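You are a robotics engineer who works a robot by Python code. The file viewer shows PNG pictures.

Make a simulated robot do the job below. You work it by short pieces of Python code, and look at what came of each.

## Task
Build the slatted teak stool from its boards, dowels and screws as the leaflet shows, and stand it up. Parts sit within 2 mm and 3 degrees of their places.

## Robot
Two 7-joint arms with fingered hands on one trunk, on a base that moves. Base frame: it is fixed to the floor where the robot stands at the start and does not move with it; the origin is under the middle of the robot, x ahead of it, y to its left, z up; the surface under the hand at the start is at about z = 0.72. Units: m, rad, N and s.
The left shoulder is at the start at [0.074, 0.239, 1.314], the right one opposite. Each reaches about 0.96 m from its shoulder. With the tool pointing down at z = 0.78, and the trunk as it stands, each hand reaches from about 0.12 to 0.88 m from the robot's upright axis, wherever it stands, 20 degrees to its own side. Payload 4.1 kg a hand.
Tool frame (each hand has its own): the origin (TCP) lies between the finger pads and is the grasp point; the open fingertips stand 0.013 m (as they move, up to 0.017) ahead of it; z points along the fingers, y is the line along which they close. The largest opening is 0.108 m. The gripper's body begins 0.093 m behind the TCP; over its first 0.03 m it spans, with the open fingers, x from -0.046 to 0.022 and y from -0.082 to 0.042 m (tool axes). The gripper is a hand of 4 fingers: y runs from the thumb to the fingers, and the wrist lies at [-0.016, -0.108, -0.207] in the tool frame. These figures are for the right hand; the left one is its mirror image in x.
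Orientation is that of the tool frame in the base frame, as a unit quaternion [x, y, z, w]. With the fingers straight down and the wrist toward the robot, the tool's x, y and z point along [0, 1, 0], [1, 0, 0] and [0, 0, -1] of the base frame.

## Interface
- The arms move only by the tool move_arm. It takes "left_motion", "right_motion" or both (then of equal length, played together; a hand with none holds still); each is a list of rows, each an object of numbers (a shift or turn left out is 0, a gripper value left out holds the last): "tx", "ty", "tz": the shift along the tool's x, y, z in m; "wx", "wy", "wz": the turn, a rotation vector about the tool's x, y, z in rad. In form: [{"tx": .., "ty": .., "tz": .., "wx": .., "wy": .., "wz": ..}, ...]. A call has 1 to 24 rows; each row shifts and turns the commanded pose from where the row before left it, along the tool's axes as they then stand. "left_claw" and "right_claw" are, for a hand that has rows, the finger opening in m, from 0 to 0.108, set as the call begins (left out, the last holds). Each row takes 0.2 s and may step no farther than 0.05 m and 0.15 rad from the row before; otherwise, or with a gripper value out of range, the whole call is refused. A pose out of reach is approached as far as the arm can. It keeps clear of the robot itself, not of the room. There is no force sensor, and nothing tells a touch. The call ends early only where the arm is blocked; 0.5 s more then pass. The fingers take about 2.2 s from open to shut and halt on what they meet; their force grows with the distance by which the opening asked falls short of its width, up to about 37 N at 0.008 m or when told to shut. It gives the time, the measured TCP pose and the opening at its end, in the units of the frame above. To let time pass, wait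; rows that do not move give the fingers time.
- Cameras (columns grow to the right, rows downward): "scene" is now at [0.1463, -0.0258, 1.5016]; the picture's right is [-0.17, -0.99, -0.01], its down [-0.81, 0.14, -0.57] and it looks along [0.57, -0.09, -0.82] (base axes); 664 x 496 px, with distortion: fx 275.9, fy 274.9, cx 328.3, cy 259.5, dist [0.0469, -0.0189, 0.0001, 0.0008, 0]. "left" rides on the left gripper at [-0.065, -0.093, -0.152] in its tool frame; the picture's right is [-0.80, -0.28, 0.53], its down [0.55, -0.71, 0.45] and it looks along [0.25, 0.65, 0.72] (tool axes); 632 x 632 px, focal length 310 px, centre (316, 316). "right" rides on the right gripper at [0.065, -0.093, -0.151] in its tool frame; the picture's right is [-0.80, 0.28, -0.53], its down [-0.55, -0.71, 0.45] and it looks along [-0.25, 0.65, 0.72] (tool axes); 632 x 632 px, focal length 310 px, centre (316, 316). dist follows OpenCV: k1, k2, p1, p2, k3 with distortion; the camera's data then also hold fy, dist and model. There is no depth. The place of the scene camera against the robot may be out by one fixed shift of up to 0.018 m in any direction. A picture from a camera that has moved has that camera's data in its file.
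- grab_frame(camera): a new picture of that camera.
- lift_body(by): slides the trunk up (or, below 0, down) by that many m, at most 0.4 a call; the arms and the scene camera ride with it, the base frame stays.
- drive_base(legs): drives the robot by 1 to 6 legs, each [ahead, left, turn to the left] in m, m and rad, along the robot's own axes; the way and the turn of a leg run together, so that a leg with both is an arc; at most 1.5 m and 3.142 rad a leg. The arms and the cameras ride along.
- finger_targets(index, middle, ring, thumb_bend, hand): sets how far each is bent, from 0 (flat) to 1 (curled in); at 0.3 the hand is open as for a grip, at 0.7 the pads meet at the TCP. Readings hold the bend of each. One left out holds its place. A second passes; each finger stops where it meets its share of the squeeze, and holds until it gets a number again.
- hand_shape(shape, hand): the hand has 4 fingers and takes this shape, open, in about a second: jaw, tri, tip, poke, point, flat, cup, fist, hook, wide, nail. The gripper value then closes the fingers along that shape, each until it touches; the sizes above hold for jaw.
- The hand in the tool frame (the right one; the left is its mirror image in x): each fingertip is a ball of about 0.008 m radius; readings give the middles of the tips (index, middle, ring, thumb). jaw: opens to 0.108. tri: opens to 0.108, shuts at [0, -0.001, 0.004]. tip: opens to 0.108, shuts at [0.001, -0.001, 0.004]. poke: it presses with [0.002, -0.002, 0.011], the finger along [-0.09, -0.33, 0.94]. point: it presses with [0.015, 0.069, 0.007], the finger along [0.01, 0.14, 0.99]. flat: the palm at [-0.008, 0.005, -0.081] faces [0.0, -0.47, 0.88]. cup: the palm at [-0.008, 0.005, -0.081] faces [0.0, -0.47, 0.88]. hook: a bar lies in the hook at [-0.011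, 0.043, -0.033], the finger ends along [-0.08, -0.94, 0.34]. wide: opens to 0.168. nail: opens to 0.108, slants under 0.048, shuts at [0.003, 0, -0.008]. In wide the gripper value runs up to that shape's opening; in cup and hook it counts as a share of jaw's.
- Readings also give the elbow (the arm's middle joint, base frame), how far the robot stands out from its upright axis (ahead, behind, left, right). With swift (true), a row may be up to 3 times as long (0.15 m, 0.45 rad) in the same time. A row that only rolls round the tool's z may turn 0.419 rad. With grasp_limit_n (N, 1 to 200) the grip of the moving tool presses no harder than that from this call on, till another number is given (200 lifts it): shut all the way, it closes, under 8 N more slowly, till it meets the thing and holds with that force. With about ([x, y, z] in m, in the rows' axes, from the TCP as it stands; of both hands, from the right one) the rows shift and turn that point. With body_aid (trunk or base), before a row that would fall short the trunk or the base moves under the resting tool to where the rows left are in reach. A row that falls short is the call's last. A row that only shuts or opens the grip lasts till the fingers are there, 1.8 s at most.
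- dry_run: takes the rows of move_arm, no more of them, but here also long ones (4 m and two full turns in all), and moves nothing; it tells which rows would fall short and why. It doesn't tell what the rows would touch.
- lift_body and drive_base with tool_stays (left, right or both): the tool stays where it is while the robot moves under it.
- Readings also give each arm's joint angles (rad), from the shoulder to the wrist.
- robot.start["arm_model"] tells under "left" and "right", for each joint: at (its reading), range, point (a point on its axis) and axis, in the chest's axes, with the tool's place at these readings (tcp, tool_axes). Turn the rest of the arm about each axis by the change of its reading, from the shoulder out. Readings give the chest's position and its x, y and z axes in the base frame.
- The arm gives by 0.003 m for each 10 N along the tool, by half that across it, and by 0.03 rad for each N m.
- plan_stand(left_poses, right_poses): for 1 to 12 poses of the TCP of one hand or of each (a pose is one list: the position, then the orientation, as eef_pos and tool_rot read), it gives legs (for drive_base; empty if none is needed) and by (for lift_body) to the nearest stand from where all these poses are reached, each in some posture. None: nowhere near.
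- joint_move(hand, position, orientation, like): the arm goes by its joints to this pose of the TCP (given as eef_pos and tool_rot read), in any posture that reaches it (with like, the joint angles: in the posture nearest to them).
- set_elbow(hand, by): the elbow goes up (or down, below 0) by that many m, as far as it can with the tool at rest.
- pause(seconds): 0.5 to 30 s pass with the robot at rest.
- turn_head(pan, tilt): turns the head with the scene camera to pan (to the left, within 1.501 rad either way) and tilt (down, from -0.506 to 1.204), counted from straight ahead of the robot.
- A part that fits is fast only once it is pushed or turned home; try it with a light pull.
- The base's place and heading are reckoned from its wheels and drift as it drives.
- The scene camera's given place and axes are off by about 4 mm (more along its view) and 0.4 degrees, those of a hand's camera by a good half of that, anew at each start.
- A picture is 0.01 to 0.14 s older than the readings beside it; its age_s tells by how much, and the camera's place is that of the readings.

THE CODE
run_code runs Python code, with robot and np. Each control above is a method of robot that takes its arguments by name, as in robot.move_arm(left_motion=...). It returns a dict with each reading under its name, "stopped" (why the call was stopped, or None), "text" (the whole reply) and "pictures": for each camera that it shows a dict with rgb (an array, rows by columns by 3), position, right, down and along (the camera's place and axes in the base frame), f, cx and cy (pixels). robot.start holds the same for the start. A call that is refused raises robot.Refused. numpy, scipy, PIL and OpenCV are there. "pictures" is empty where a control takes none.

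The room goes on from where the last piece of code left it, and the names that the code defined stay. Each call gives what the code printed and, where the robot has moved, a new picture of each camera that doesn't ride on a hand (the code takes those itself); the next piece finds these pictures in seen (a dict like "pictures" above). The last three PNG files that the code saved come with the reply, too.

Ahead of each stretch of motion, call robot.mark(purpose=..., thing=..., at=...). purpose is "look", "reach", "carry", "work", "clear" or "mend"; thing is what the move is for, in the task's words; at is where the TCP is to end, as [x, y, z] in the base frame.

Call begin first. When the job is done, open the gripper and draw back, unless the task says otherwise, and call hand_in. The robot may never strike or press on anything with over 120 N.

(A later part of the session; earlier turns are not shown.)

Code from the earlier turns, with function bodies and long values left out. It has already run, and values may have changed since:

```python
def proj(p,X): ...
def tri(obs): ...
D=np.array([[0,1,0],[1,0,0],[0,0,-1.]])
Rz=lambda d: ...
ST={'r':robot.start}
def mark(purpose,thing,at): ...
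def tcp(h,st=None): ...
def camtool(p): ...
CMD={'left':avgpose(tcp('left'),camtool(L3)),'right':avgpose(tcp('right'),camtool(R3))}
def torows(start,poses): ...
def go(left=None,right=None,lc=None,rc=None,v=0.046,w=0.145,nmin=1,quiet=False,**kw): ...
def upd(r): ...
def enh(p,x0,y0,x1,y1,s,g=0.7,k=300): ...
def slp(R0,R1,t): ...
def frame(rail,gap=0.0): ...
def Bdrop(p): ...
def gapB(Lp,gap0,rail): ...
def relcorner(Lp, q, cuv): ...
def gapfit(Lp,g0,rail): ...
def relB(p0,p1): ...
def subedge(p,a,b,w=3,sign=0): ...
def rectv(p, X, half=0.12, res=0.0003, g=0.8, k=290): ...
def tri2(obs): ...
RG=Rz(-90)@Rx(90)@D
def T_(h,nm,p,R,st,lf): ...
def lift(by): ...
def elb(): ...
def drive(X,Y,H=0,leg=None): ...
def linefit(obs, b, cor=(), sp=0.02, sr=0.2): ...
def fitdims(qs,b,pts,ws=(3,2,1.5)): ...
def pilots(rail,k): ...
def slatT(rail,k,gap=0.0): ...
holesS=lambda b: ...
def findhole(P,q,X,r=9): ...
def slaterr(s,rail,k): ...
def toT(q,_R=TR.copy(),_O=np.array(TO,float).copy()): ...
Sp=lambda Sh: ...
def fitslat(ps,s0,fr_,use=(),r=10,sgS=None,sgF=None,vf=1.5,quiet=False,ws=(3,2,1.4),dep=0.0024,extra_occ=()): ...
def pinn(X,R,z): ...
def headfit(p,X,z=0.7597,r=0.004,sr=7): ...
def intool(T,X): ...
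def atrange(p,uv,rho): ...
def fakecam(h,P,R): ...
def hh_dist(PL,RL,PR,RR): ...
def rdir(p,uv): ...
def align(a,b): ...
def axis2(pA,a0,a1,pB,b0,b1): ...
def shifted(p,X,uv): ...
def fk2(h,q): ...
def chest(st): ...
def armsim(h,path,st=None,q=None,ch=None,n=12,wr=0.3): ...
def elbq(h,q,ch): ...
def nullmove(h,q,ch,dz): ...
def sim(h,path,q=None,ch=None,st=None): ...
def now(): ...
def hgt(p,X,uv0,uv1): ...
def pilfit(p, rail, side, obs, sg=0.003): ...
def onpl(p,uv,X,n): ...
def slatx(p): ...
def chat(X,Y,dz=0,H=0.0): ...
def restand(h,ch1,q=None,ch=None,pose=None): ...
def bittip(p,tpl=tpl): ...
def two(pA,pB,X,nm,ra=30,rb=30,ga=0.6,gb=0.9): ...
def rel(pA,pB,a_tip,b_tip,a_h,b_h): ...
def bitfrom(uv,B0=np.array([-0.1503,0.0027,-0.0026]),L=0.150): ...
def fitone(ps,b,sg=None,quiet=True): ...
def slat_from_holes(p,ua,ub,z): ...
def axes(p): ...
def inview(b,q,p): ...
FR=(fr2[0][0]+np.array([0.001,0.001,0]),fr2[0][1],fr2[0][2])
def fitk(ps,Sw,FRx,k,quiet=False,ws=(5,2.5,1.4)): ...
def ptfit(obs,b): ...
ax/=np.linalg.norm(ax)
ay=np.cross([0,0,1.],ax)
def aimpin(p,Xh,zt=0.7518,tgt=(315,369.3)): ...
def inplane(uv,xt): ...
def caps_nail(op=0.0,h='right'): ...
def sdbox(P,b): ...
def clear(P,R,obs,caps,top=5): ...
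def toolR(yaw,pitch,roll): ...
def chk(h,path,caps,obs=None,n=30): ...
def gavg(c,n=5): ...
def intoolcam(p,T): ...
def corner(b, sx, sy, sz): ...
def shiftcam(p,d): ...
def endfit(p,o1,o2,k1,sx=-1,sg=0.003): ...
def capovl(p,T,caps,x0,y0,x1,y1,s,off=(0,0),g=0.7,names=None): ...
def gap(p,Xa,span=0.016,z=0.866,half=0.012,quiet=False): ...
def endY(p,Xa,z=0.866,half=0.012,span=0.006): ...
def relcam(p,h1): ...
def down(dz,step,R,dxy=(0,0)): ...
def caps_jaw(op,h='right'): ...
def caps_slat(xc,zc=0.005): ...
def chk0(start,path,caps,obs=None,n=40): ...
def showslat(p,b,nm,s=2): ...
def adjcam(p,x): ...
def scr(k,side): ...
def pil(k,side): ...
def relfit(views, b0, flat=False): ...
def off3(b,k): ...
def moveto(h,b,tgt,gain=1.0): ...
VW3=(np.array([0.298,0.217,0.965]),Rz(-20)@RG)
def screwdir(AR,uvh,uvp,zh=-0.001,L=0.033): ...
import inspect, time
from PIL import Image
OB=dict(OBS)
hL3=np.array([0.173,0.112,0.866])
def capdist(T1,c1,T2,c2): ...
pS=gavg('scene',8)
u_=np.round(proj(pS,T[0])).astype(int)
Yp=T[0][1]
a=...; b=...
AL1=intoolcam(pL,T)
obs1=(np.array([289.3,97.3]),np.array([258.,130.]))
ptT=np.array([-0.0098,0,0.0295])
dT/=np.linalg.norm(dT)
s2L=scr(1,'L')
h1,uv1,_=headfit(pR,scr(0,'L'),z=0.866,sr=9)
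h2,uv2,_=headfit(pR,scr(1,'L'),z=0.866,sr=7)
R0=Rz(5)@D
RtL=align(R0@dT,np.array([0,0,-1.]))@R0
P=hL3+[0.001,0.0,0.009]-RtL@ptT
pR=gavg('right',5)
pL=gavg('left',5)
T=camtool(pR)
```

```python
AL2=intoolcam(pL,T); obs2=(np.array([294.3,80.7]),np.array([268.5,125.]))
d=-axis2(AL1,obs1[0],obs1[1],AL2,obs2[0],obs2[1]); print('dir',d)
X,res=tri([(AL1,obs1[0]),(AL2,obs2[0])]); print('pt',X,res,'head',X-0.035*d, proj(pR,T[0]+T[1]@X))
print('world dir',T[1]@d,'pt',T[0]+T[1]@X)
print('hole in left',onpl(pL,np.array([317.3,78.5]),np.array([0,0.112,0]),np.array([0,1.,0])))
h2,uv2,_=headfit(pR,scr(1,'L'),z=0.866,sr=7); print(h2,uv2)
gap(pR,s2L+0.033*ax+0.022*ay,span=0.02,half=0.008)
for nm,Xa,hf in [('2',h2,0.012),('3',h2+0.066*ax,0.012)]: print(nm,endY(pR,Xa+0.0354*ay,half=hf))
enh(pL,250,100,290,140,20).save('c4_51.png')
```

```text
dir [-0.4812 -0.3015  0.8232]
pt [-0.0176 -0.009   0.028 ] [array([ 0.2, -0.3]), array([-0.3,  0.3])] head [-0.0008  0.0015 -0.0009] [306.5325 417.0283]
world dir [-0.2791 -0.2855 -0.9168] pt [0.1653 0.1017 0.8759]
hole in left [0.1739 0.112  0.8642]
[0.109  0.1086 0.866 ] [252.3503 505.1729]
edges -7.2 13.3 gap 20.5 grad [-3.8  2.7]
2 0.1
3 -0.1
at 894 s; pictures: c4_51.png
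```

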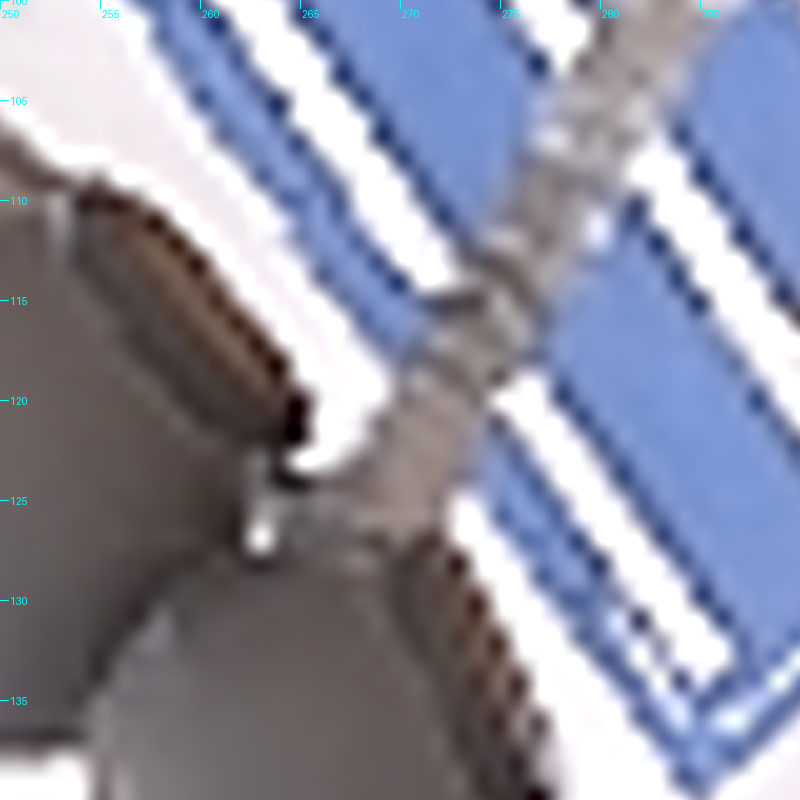

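```python
ptT=X.copy(); dT=d.copy()
RtL=align(T[1]@dT,np.array([0,0,-1.]))@T[1]
off=T[0]-CMD['right'][0]
hL3=np.array([0.1739,0.1118,0.866])
P=hL3+[0,0,0.004]-RtL@ptT-off*0.5
print(P,capdist((P,RtL),caps_nail(0),CMD['left'],caps_jaw(0.049,'left')),clear(P+[0,0,-0.022],RtL,OB,caps_nail(0),3))
sim('right',[(P,RtL)],st=now())
Pm=(CMD['right'][0]+P)/2+[0,0,0.002]
go(right=[(Pm,slp(CMD['right'][1],RtL,0.5)),(P,RtL)],v=0.01,w=0.09)
time.sleep(0.4)
pR=gavg('right',5); pL=gavg('left',5); T=camtool(pR)
two(pR,pL,hL3+[0,0,0.015],'c4_52.png',ra=45,rb=36)
print(proj(pL,T[0]+T[1]@ptT),proj(pL,T[0]+T[1]@(ptT-0.03*dT)),T[0]+T[1]@ptT)
```

```text
[0.1727 0.1137 0.9036] (0.0652, 'idx3', 'f2') [(9.8, 'th2', 's3'), (9.9, 'th2', 's2'), (10.9, 'th1', 's3')]
  [0.173 0.114 0.904] [ 1.04  0.09 -1.91  1.53 -0.26 -1.2   2.57] elb [ 0.088 -0.307  1.174] wr [ 0.02 -0.01  1.03] mg 0.44 j7
rows 6 t 896.1
right tcp [0.1734 0.1108 0.9056] off(mm) [ 0.7 -2.9  2. ] rot(mrad) [-3. -1. -5.] grip 0.0002 q [ 1.03  0.08 -1.92  1.53 -0.26 -1.23  2.55]
[309.4957  86.8451] [273.8769 119.7998] [0.1743 0.1099 0.8706]
at 896 s; pictures: scene, c4_52.png
```

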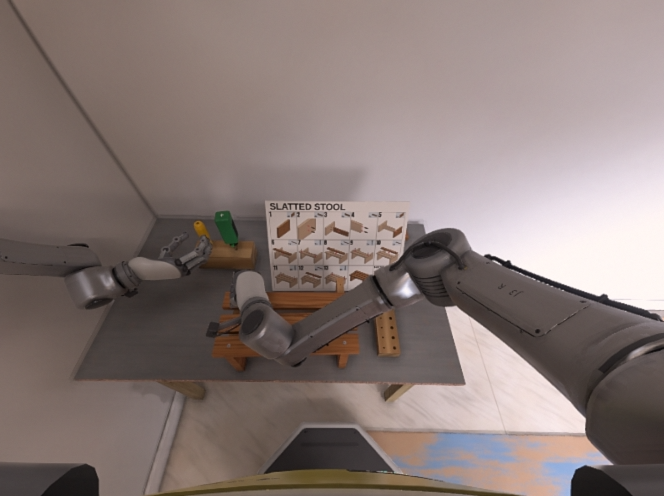

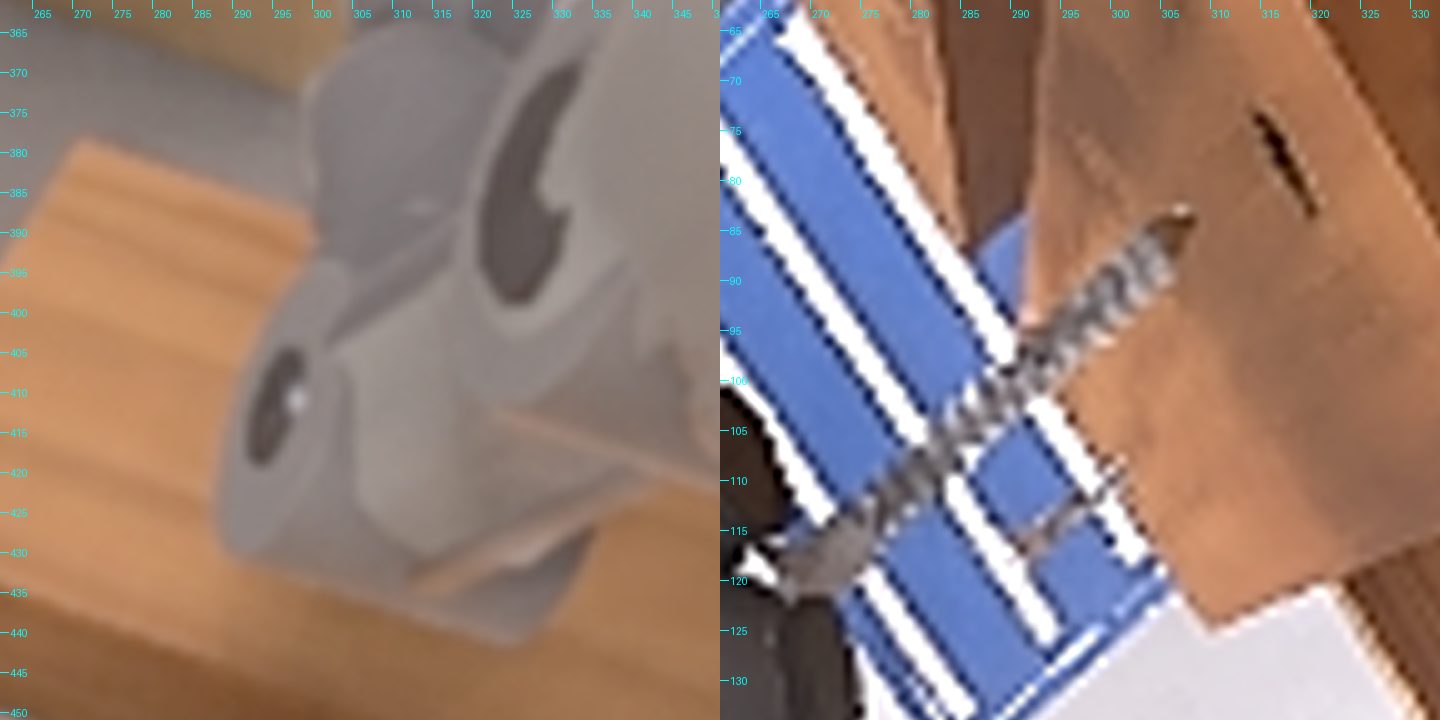

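```python
AL3=intoolcam(pL,T); obs3=(np.array([308.3,83.5]),np.array([273.,116.3]))
ns=[np.cross(rdir(A,o[0]),rdir(A,o[1])) for A,o in [(AL1,obs1),(AL2,obs2),(AL3,obs3)]]; ns=np.array([n/np.linalg.norm(n) for n in ns])
d3=np.linalg.svd(ns)[2][-1]; d3*=np.sign(d3[2]); print(d3,ns@d3,T[1]@d3)
S2=slatT(FR,1,0); S3=slatT(FR,2,0); S3=(S3[0]+0.009*ax,)+tuple(S3[1:])
for b in (S2,S3): print([np.round(proj(pR,corner(b,1,sy,1)),1) for sy in (-1,1)])
print(proj(pR,scr(1,'L')))
enh(pR,170,365,320,615,4).save('c4_53.png')
```

```text
[-0.4811 -0.3013  0.8233] [-0.     -0.0001  0.0001] [ 0.001  -0.0025 -1.    ]
[array([163.8, 551.4]), array([218.6, 459.8])]
[array([236.3, 430.4]), array([265.4, 381.7])]
[260.8875 524.7892]
at 896 s; pictures: c4_53.png
```

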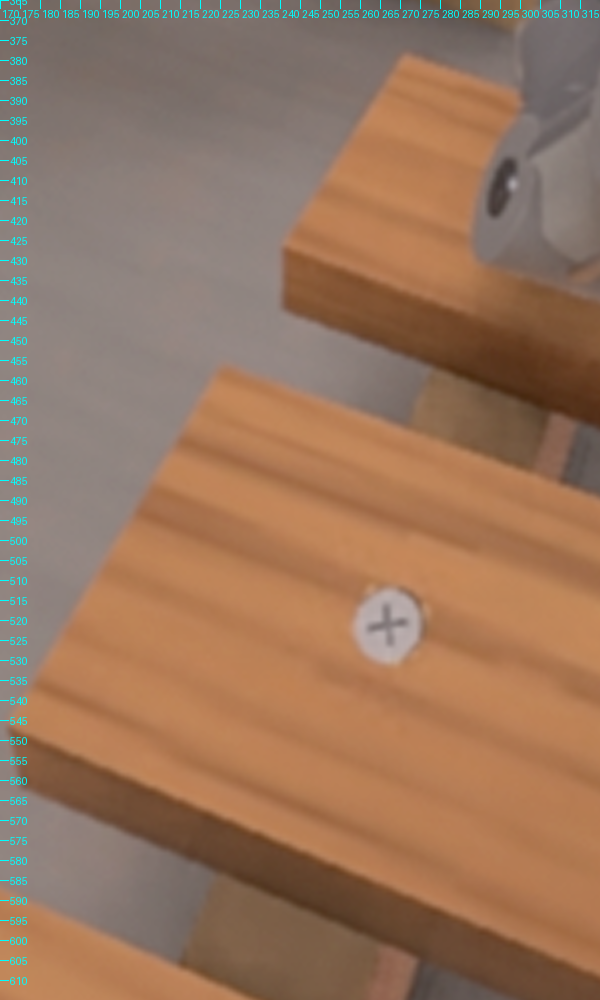

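```python
o1={(-1,1):(171.7,546.),(1,1):(225.2,456.3),'h':(267.,521.)}
o2={(-1,1):(240.7,426.),(1,1):(271.,378.3),(-1,-1):(240.7,441.5)}
Hc,Hw,x=endfit(pR,o1,o2,1,sx=1,sg=0.005)
ptc=T[0]+T[1]@np.array([-0.0156,-0.0115,0.024])
print(Hc,Hw,ptc,np.round((Hc-ptc)*1000,1))
n=np.array([0,1.,0])
print(np.round((onpl(pL,np.array([317.3,78.5]),np.array([0,0.112,0]),n)-onpl(pL,obs3[0],np.array([0,0.112,0]),n))*1000,1))
```

```text
cam shift [-2.4  2.3 -1. ] slat off [9.1 0.3] res [ 0.1  0.4 -0.7  0.2  0.5 -0.6  0.3 -0.5 -0.1  0.4 -0.2  0.2]
[0.1768 0.1108 0.8678] [0.1744 0.1131 0.8668] [0.1707 0.1095 0.8741] [ 6.2  1.3 -6.3]
[ 1.4  0.  -6.1]
at 896 s; pictures: none, as the robot has not moved
```

```python
P0=CMD['right'][0].copy(); d=np.array([0.0014,0.0013,0])
mark('work','screw for slat 3',P0+d+[0,0,-0.02])
pts=[(P0+d+[0,0,-z_],RtL) for z_ in (0.002,0.0045,0.0065,0.008,0.0095,0.0108)]
r=upd(robot.move_arm(right_motion=torows(CMD['right'],pts))); CMD['right']=pts[-1]
print(r.get('stopped'),np.round((tcp('right')[0]-CMD['right'][0])*1000,1),r['right_fingertips'],r['right_grip_width'])
time.sleep(0.4)
pR=gavg('right',5); pL=gavg('left',5); T=camtool(pR)
two(pR,pL,hL3+[0,0,0.015],'c4_54.png',ra=45,rb=36)
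```

```text
None [-0.3 -2.5  3.2] [[0.0035, 0.0047, -0.0071], [-0.0088, -0.0028, -0.0613], [-0.0264, -0.0045, -0.0699], [0.0021, -0.0086, -0.0102]] 0.0002
at 898 s; pictures: scene, c4_54.png
```

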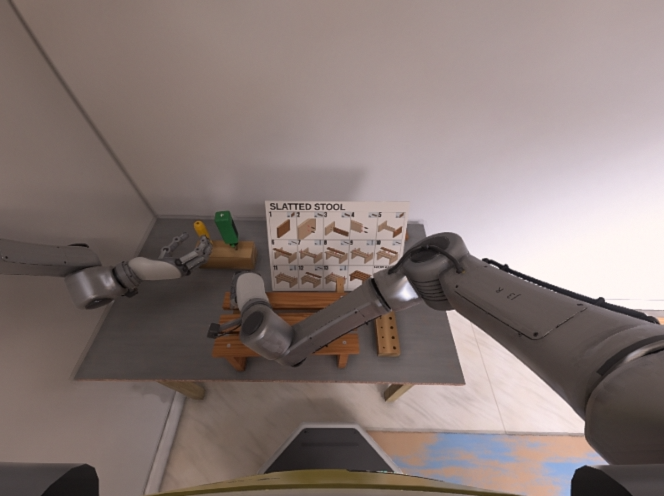

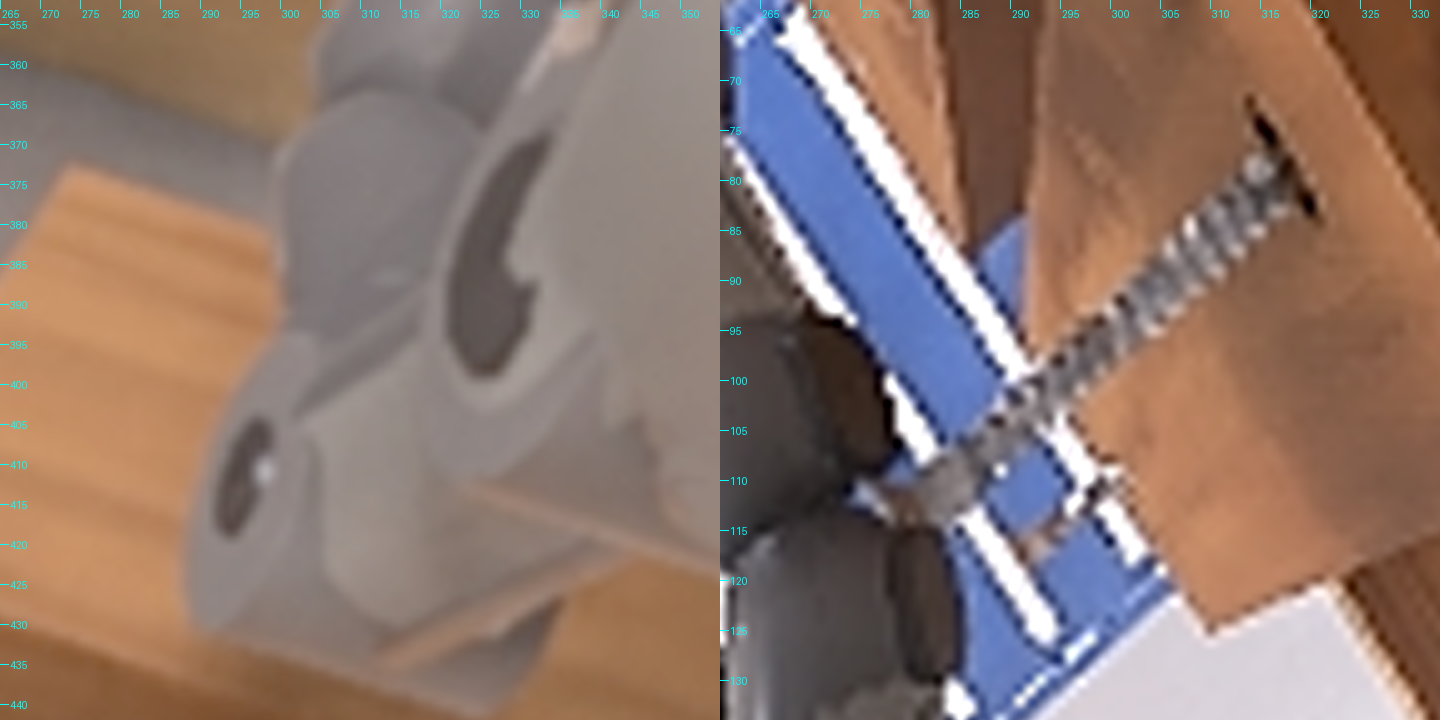

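```python
P0=CMD['right'][0].copy()
pts=[(P0+[0,0,-z_],RtL) for z_ in (0.0012,0.0024,0.004)]
r=upd(robot.move_arm(right_motion=torows(CMD['right'],pts))); CMD['right']=pts[-1]
print(r.get('stopped'),np.round((tcp('right')[0]-CMD['right'][0])*1000,1),r['right_fingertips'],r['right_grip_width'])
time.sleep(0.4)
pR=gavg('right',5); pL=gavg('left',5); T=camtool(pR)
two(pR,pL,hL3+[0,0,0.015],'c4_55.png',ra=45,rb=36)
```

```text
None [-1.7 -1.8  6.4] [[0.0028, 0.0057, -0.0085], [-0.0088, -0.0028, -0.0613], [-0.0264, -0.0045, -0.0699], [0.0017, -0.0069, -0.0099]] 0.0002
at 899 s; pictures: scene, c4_55.png
```

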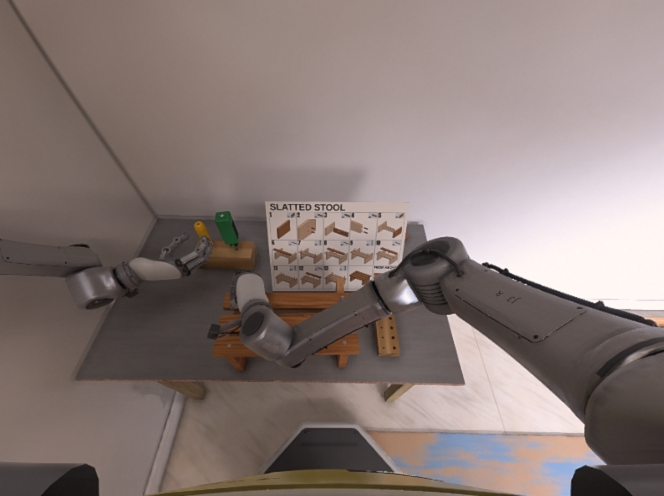

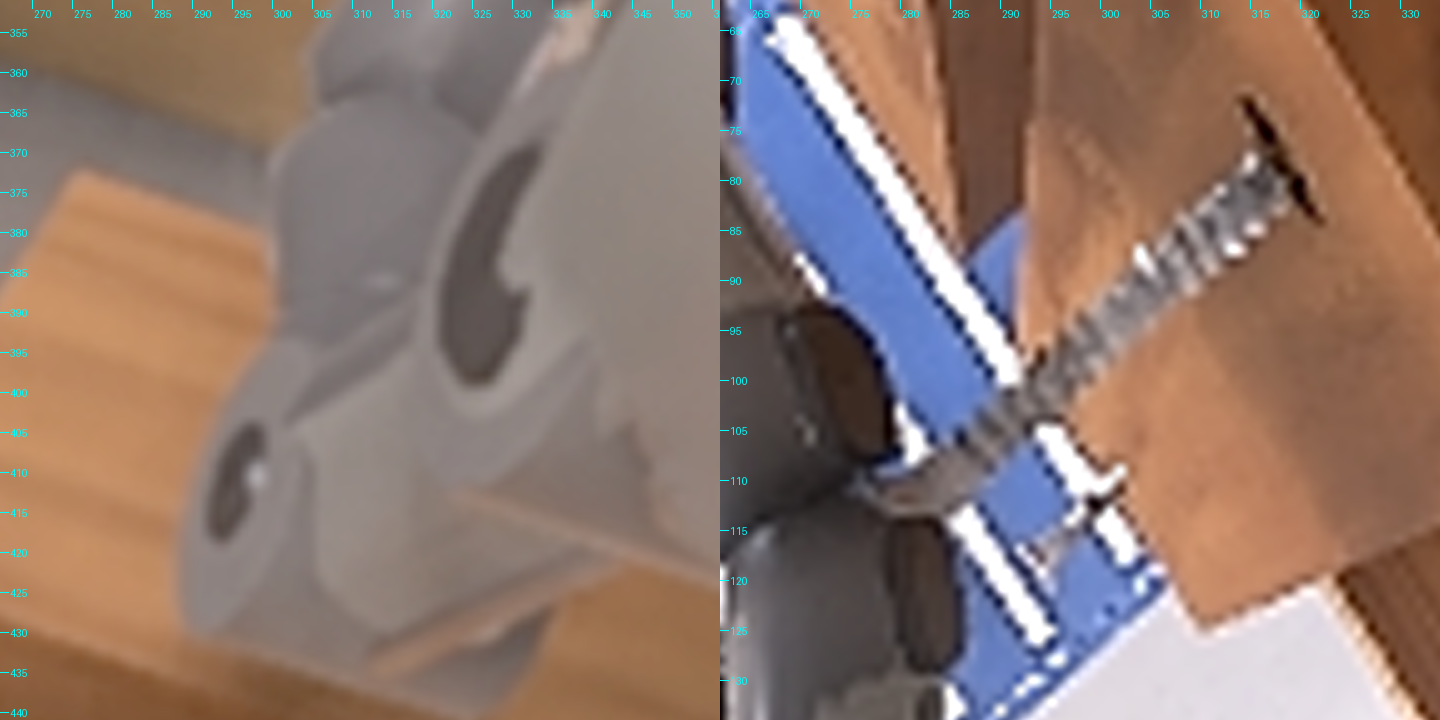

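```python
enh(pR,170,355,320,605,4).save('c4_56.png')
h2,uv2,_=headfit(pR,scr(1,'L'),z=0.866,sr=10); print(h2,uv2)
for nm,Xa,hf in [('2',h2,0.012),('3',h2+0.066*ax,0.012)]: print(nm,endY(pR,Xa+0.0354*ay,half=hf))
enh(pL,305,62,335,92,28).save('c4_57.png')
enh(pL,280,100,315,130,24).save('c4_58.png')
```

```text
[0.109  0.1082 0.866 ] [272.3928 515.1173]
2 0.3
3 0.0
at 899 s; pictures: c4_56.png, c4_57.png, c4_58.png
```

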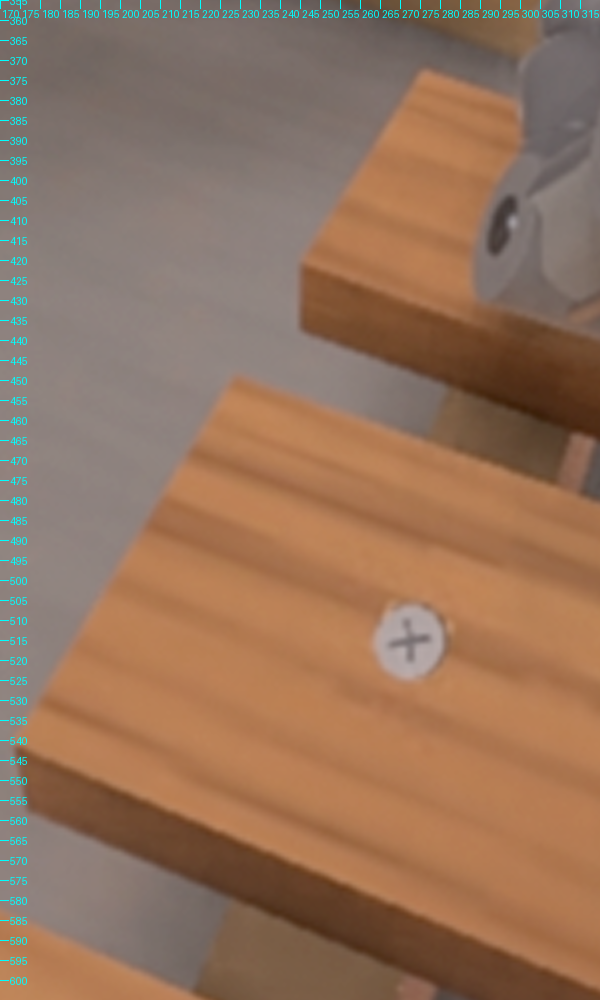

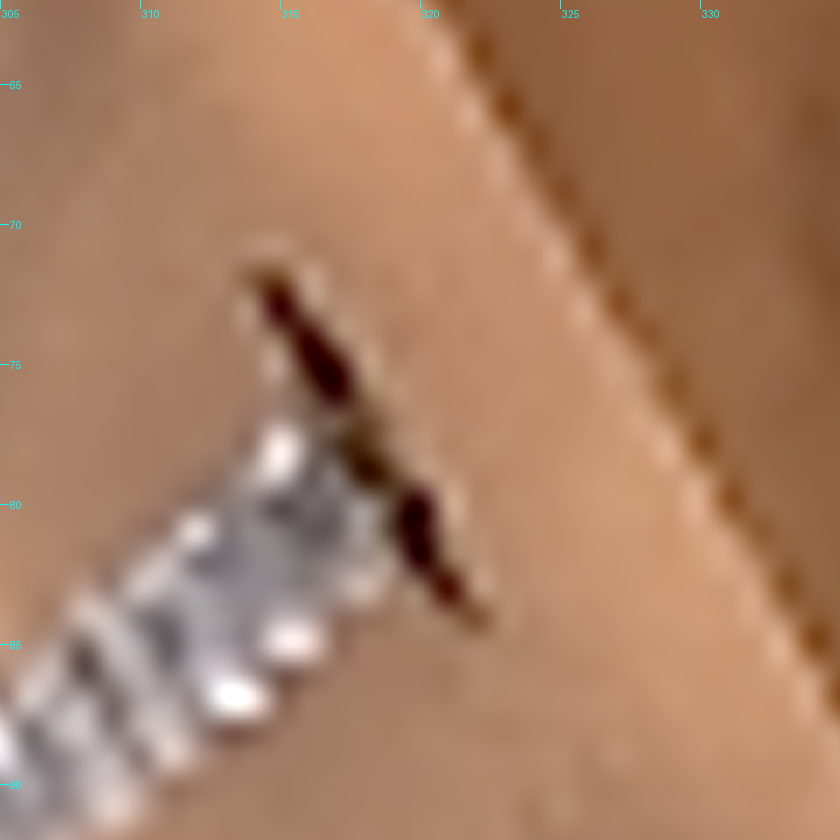

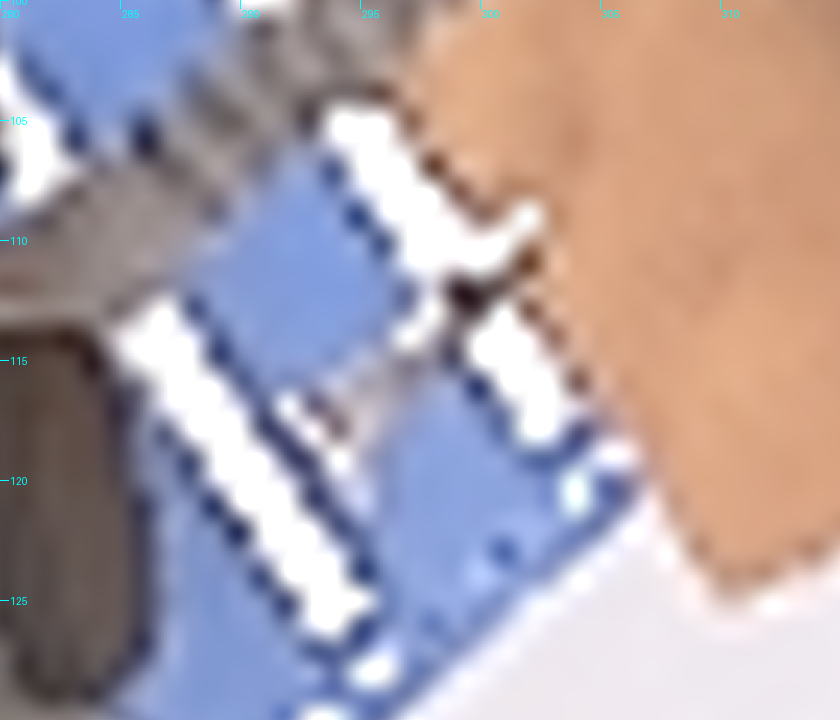

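```python
for Pl,Rl in [(np.array([0.22,0.235,0.975]),Rz(-3)@RG),(np.array([0.21,0.22,0.985]),RG)]:
    q=fakecam('left',Pl,Rl) if len(inspect.signature(fakecam).parameters)==3 else None
    if q: print(q['position'],proj(q,hL3),proj(q,hL3+[0,0,0.03]),proj(q,Hw*[1,-1.5,1]))
    print(capdist(CMD['right'],caps_nail(0),(Pl,Rl),caps_jaw(0.049,'left')))
    sim('left',[(Pl,Rl)],st=now())
print(ST['r']['left_elbow'] if 'left_elbow' in ST['r'] else [k for k in ST['r']])
```

```text
[0.073  0.3351 0.9106] [365.4953 128.574 ] [329.8876 158.3126] [286.5856  72.0783]
(0.0642, 'idx3', 'f2')
  [0.22  0.235 0.975] [ 0.87  1.3  -1.98  1.55 -1.88 -1.13  1.61] elb [-0.051  0.45   1.303] wr [0.02 0.35 0.99] mg 0.59 j3
[0.0579 0.3123 0.9206] [391.0676 130.8572] [352.6225 162.1162] [290.4078  59.493 ]
(0.0563, 'idx3', 'f2')
  [0.21  0.22  0.985] [ 0.85  1.32 -1.96  1.65 -1.8  -1.11  1.49] elb [-0.059  0.454  1.304] wr [0.   0.33 1.  ] mg 0.61 j3
[1.0585, 0.3606, 1.2968]
at 899 s; pictures: none, as the robot has not moved
```

```python
pLa=pL
mark('look','screw for slat 3',[0.22,0.235,0.975])
P0=CMD['right'][0].copy()
go(left=[(np.array([0.22,0.235,0.975]),Rz(-3)@RG)],right=[(P0+[0,0,0.004],RtL)],v=0.03)
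time.sleep(0.4)
pR=gavg('right',5); pL=gavg('left',6); T=camtool(pR)
u_=np.round(proj(pL,hL3+[0,0,0.015])).astype(int)
enh(pL,u_[0]-40,u_[1]-35,u_[0]+40,u_[1]+35,12).save('c4_59.png')
u_=np.round(proj(pL,hL3)).astype(int)
enh(pL,u_[0]-15,u_[1]-15,u_[0]+15,u_[1]+15,28).save('c4_60.png')
print(elb('left') if 'elb' in globals() else '')
```

```text
rows 3 t 900.3
left tcp [0.2192 0.2361 0.9752] off(mm) [-0.8  1.1  0.2] rot(mrad) [ 6. -5. -7.] grip 0.0487 q [ 0.85  1.3  -1.99  1.54 -1.89 -1.17  1.61]
right tcp [0.1724 0.1129 0.8954] off(mm) [-1.6 -2.1  2.6] rot(mrad) [-3. -3. -3.] grip 0.0002 q [ 0.99  0.07 -1.9   1.48 -0.29 -1.2   2.54]
Traceback (most recent call last):
  File "code460", line 11, in <module>
    print(elb('left') if 'elb' in globals() else '')
          ~~~^^^^^^^^
TypeError: elb() takes 0 positional arguments but 1 was given
at 900 s; pictures: scene, c4_59.png, c4_60.png
```

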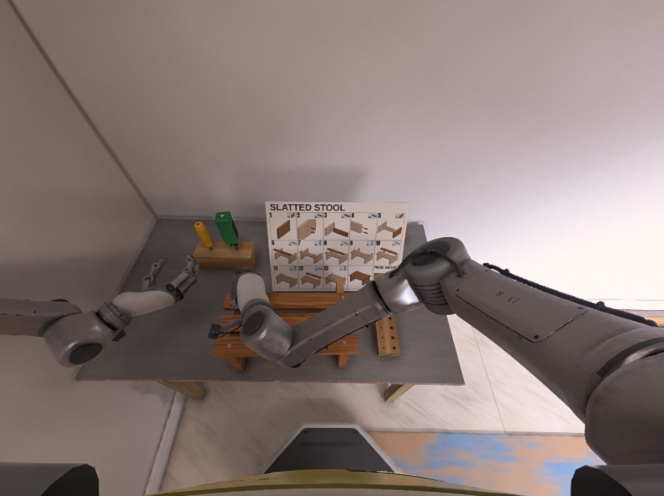

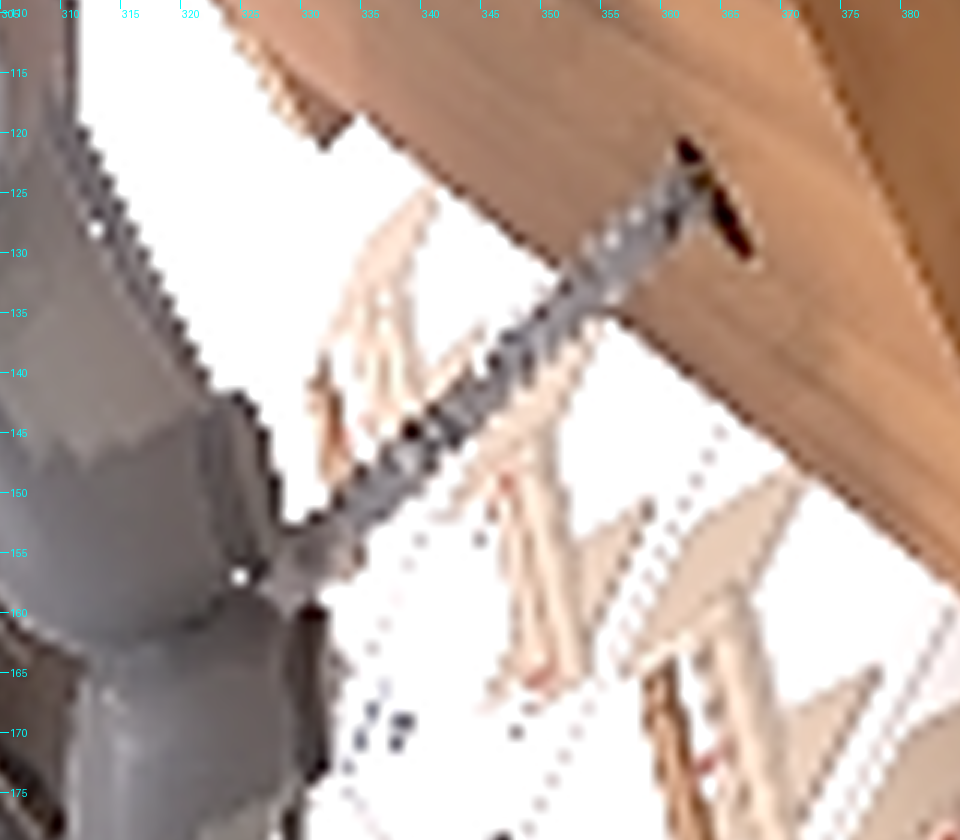

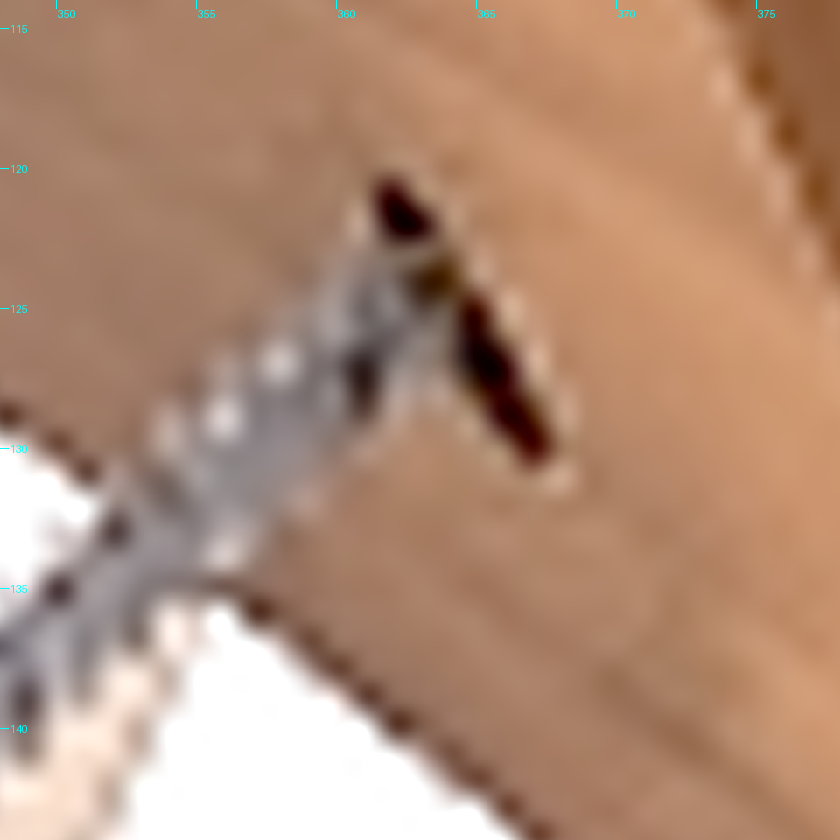

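```python
dv,tp,hd=rel(pLa,pL,np.array([317.8,78.6]),np.array([363.4,123.9]),np.array([318.2,78.]),np.array([364.6,125.5]))
print(axis2(pLa,np.array([317.8,78.6]),np.array([283.,110.3]),pL,np.array([363.4,123.9]),np.array([331.,154.])))
```

```text
tip [0.1732 0.1076 0.864 ] head [0.1733 0.1107 0.8642] head-tip mm [0.1 3.1 0.2] res [ 0.2 -0.3 -0.3  0.2] [ 0.1 -0.1 -0.1  0.1]
[ 0.0031 -0.116  -0.9932]
at 900 s; pictures: none, as the robot has not moved
```

```python
dW=np.array([0.0031,-0.116,-0.9932]); dT=T[1].T@dW
hdT=ptT-0.035*d3; ptT=hdT+0.035*dT
Q=align(dW,np.array([0,0,-1.])); Rn=Q@RtL
P0=CMD['right'][0].copy(); pt0=P0+RtL@ptT
P1=pt0+[0.0001,0.0031,0.0]-Rn@ptT; print(np.round((P1-P0)*1000,1))
sim('right',[(P1,Rn)],st=now())
print(clear(P1+[0,0,-0.017],Rn,OB,caps_nail(0.0),3))
mark('work','screw for slat 3',P1+[0,0,-0.013])
pts=[((P0+P1)/2+[0,0,0.0008],slp(RtL,Rn,0.5)),(P1+[0,0,0.0003],Rn)]+[(P1+[0,0,-z_],Rn) for z_ in (0.0012,0.0026,0.004,0.0055)]
r=upd(robot.move_arm(right_motion=torows(CMD['right'],pts))); CMD['right']=pts[-1]; RtL=Rn
print(r.get('stopped'),np.round((tcp('right')[0]-CMD['right'][0])*1000,1),r['right_fingertips'],r['right_grip_width'])
time.sleep(0.4)
pR=gavg('right',5); pL=gavg('left',6); T=camtool(pR)
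enh(pL,305,108,385,178,12).save('c4_61.png')
```

```text
[ 0.2 -0.9  0.4]
  [0.174 0.114 0.893] [ 0.96  0.11 -1.89  1.45 -0.42 -1.1   2.68] elb [ 0.072 -0.321  1.153] wr [ 0.03 -0.02  1.01] mg 0.32 j7
[(4.1, 'th2', 's3'), (5.1, 'th1', 's3'), (5.7, 'th2', 's2')]
None [-1.4 -1.3  8.7] [[0.0028, 0.0057, -0.0085], [-0.0088, -0.0028, -0.0613], [-0.0264, -0.0045, -0.0699], [0.0017, -0.0069, -0.0099]] 0.0002
at 902 s; pictures: scene, c4_61.png
```

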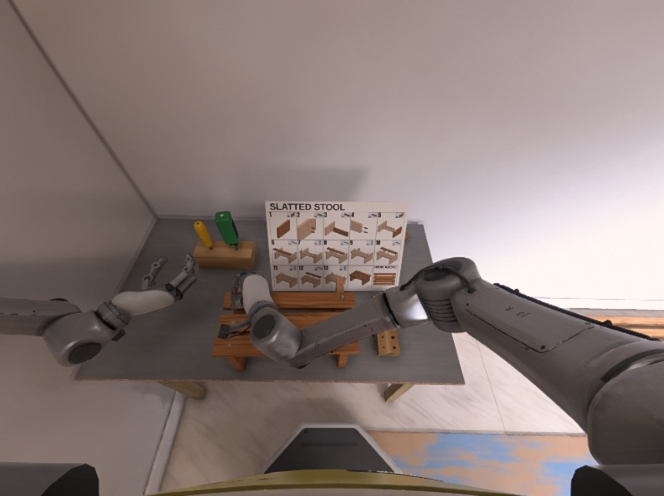

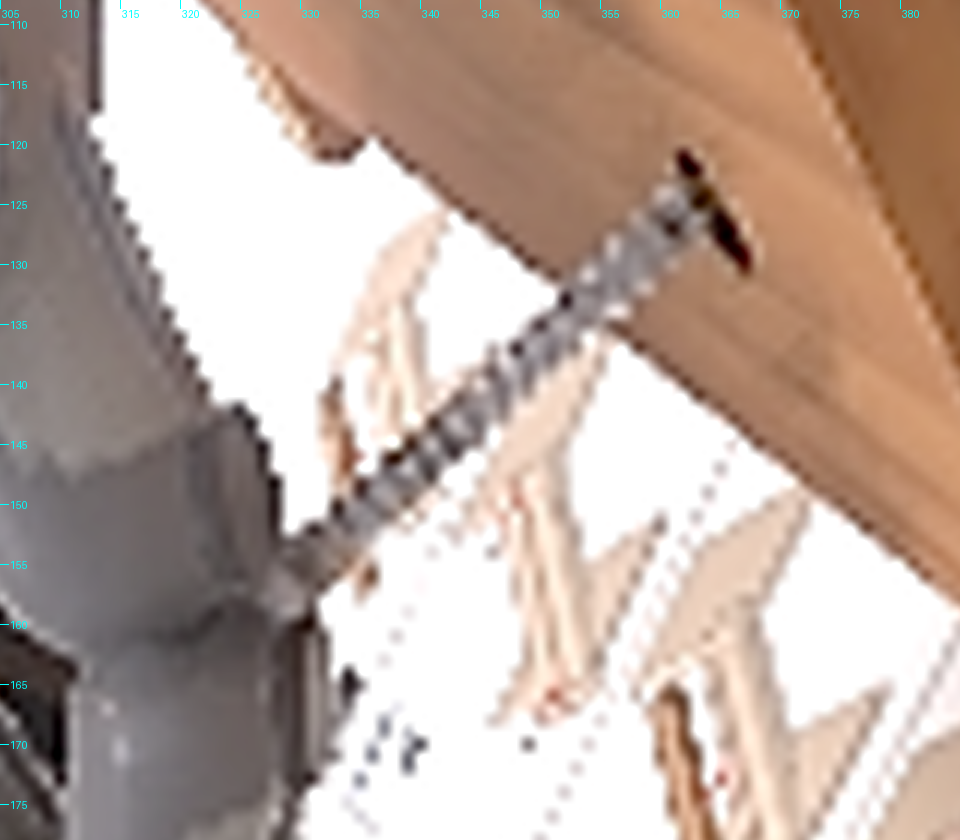

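```python
P0=CMD['right'][0].copy()
mark('mend','screw for slat 3',P0+[0,0,0.008])
pts=[(P0+[0,0,z_],RtL) for z_ in (0.004,0.008)]
r=upd(robot.move_arm(right_motion=torows(CMD['right'],pts))); CMD['right']=pts[-1]
print(r.get('stopped'),np.round((tcp('right')[0]-CMD['right'][0])*1000,1),r['right_fingertips'],r['right_grip_width'])
time.sleep(0.4)
pR=gavg('right',5); pL=gavg('left',6); T=camtool(pR)
enh(pL,305,108,385,178,12).save('c4_62.png')
enh(pR,230,340,380,470,6).save('c4_63.png')
```

```text
None [-1.5 -2.8  0.3] [[0.0026, 0.0048, -0.0065], [-0.0088, -0.0028, -0.0613], [-0.0264, -0.0045, -0.0699], [0.0017, -0.0069, -0.0099]] 0.0002
at 902 s; pictures: scene, c4_62.png, c4_63.png
```

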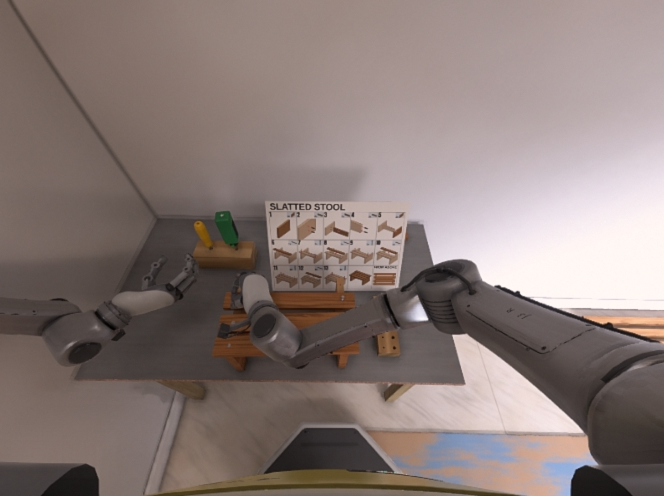

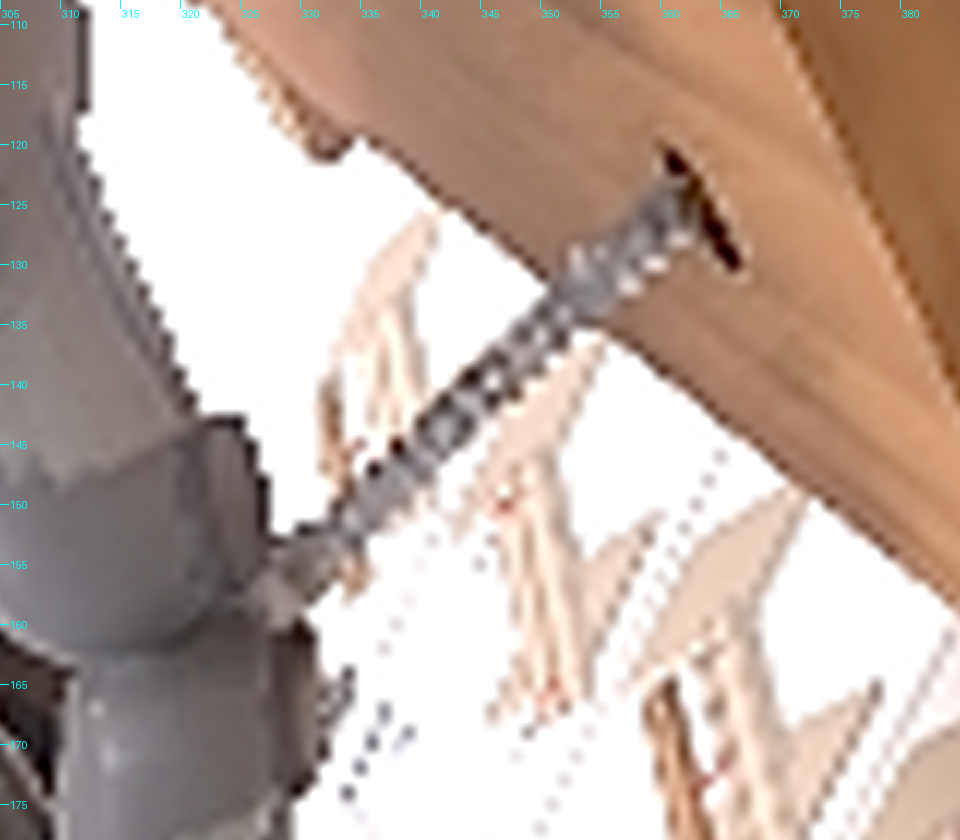

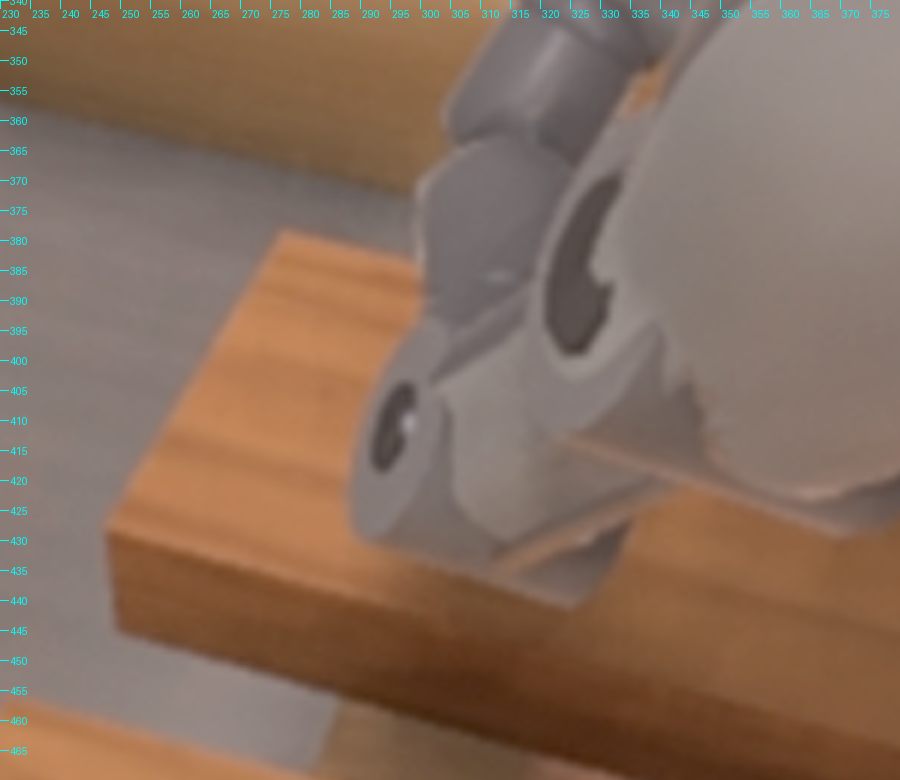

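```python
P0=CMD['right'][0].copy(); Tb=T
pts=[(P0+[0,0,0.0024],RtL),(P0+[0,0,0.0024],RtL),(P0+[0.0003,0.003,0.0024],RtL)]
r=upd(robot.move_arm(right_motion=torows(CMD['right'],pts))); CMD['right']=pts[-1]
print(r.get('stopped'),np.round((tcp('right')[0]-CMD['right'][0])*1000,1),r['right_fingertips'],r['right_grip_width'])
time.sleep(0.4)
pR=gavg('right',5); pL=gavg('left',6); T=camtool(pR); print(np.round((T[0]-Tb[0])*1000,1))
enh(pL,305,108,385,178,12).save('c4_64.png')
enh(pL,348,111,378,141,28).save('c4_65.png')
```

```text
None [-0.3 -2.   0.4] [[0.0026, 0.0048, -0.0065], [-0.0085, -0.0025, -0.0623], [-0.0264, -0.0045, -0.0699], [0.0024, -0.0075, -0.0088]] 0.0002
[0.4 3.4 2. ]
at 903 s; pictures: scene, c4_64.png, c4_65.png
```

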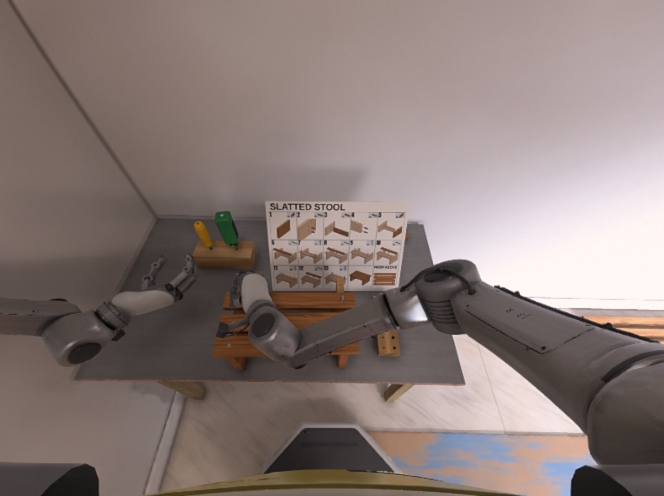

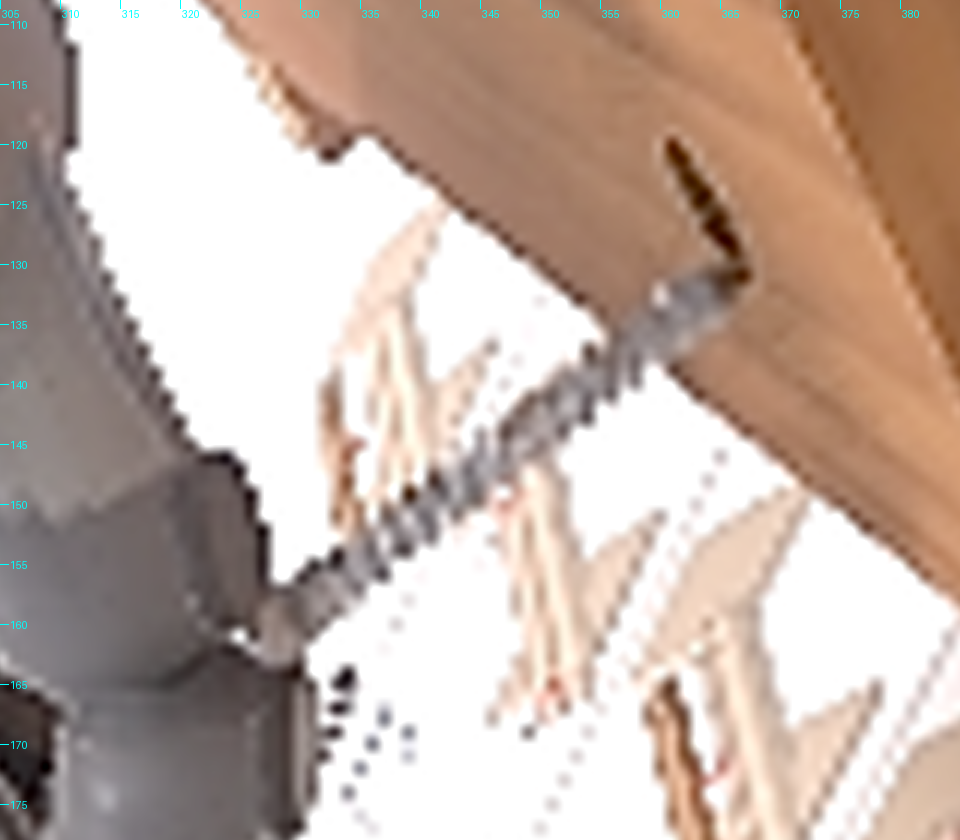

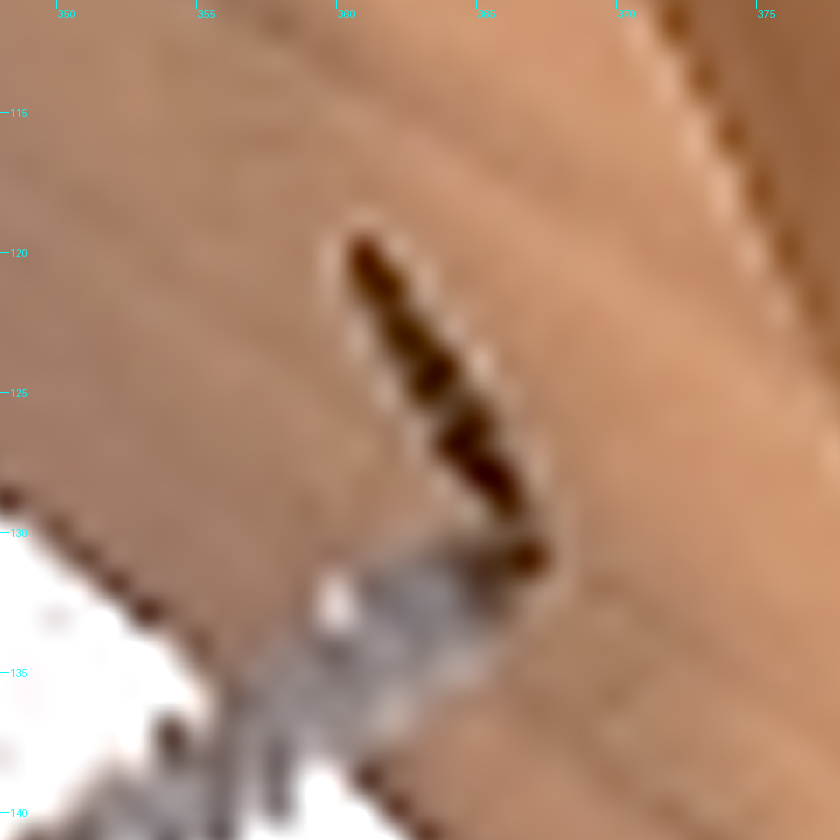

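```python
pLb=pL
mark('look','screw for slat 3',VW3[0] if isinstance(VW3,tuple) else VW3)
go(left=[(np.array([0.298,0.217,0.965]),Rz(-20)@RG)],v=0.03)
time.sleep(0.4)
pR=gavg('right',5); pL=gavg('left',6); T=camtool(pR); print(np.round(tcp('right')[0]-CMD['right'][0],4))
enh(pL,262,60,342,130,12).save('c4_66.png')
enh(pL,303,64,333,94,28).save('c4_67.png')
```

```text
rows 3 t 905.1
left tcp [0.2979 0.2177 0.9644] off(mm) [-0.1  0.7 -0.6] rot(mrad) [ 4. -2. -4.] grip 0.0487 q [ 1.    1.13 -2.02  1.16 -2.17 -1.25  2.02]
[-0.0002 -0.0022  0.0002]
at 905 s; pictures: scene, c4_66.png, c4_67.png
```

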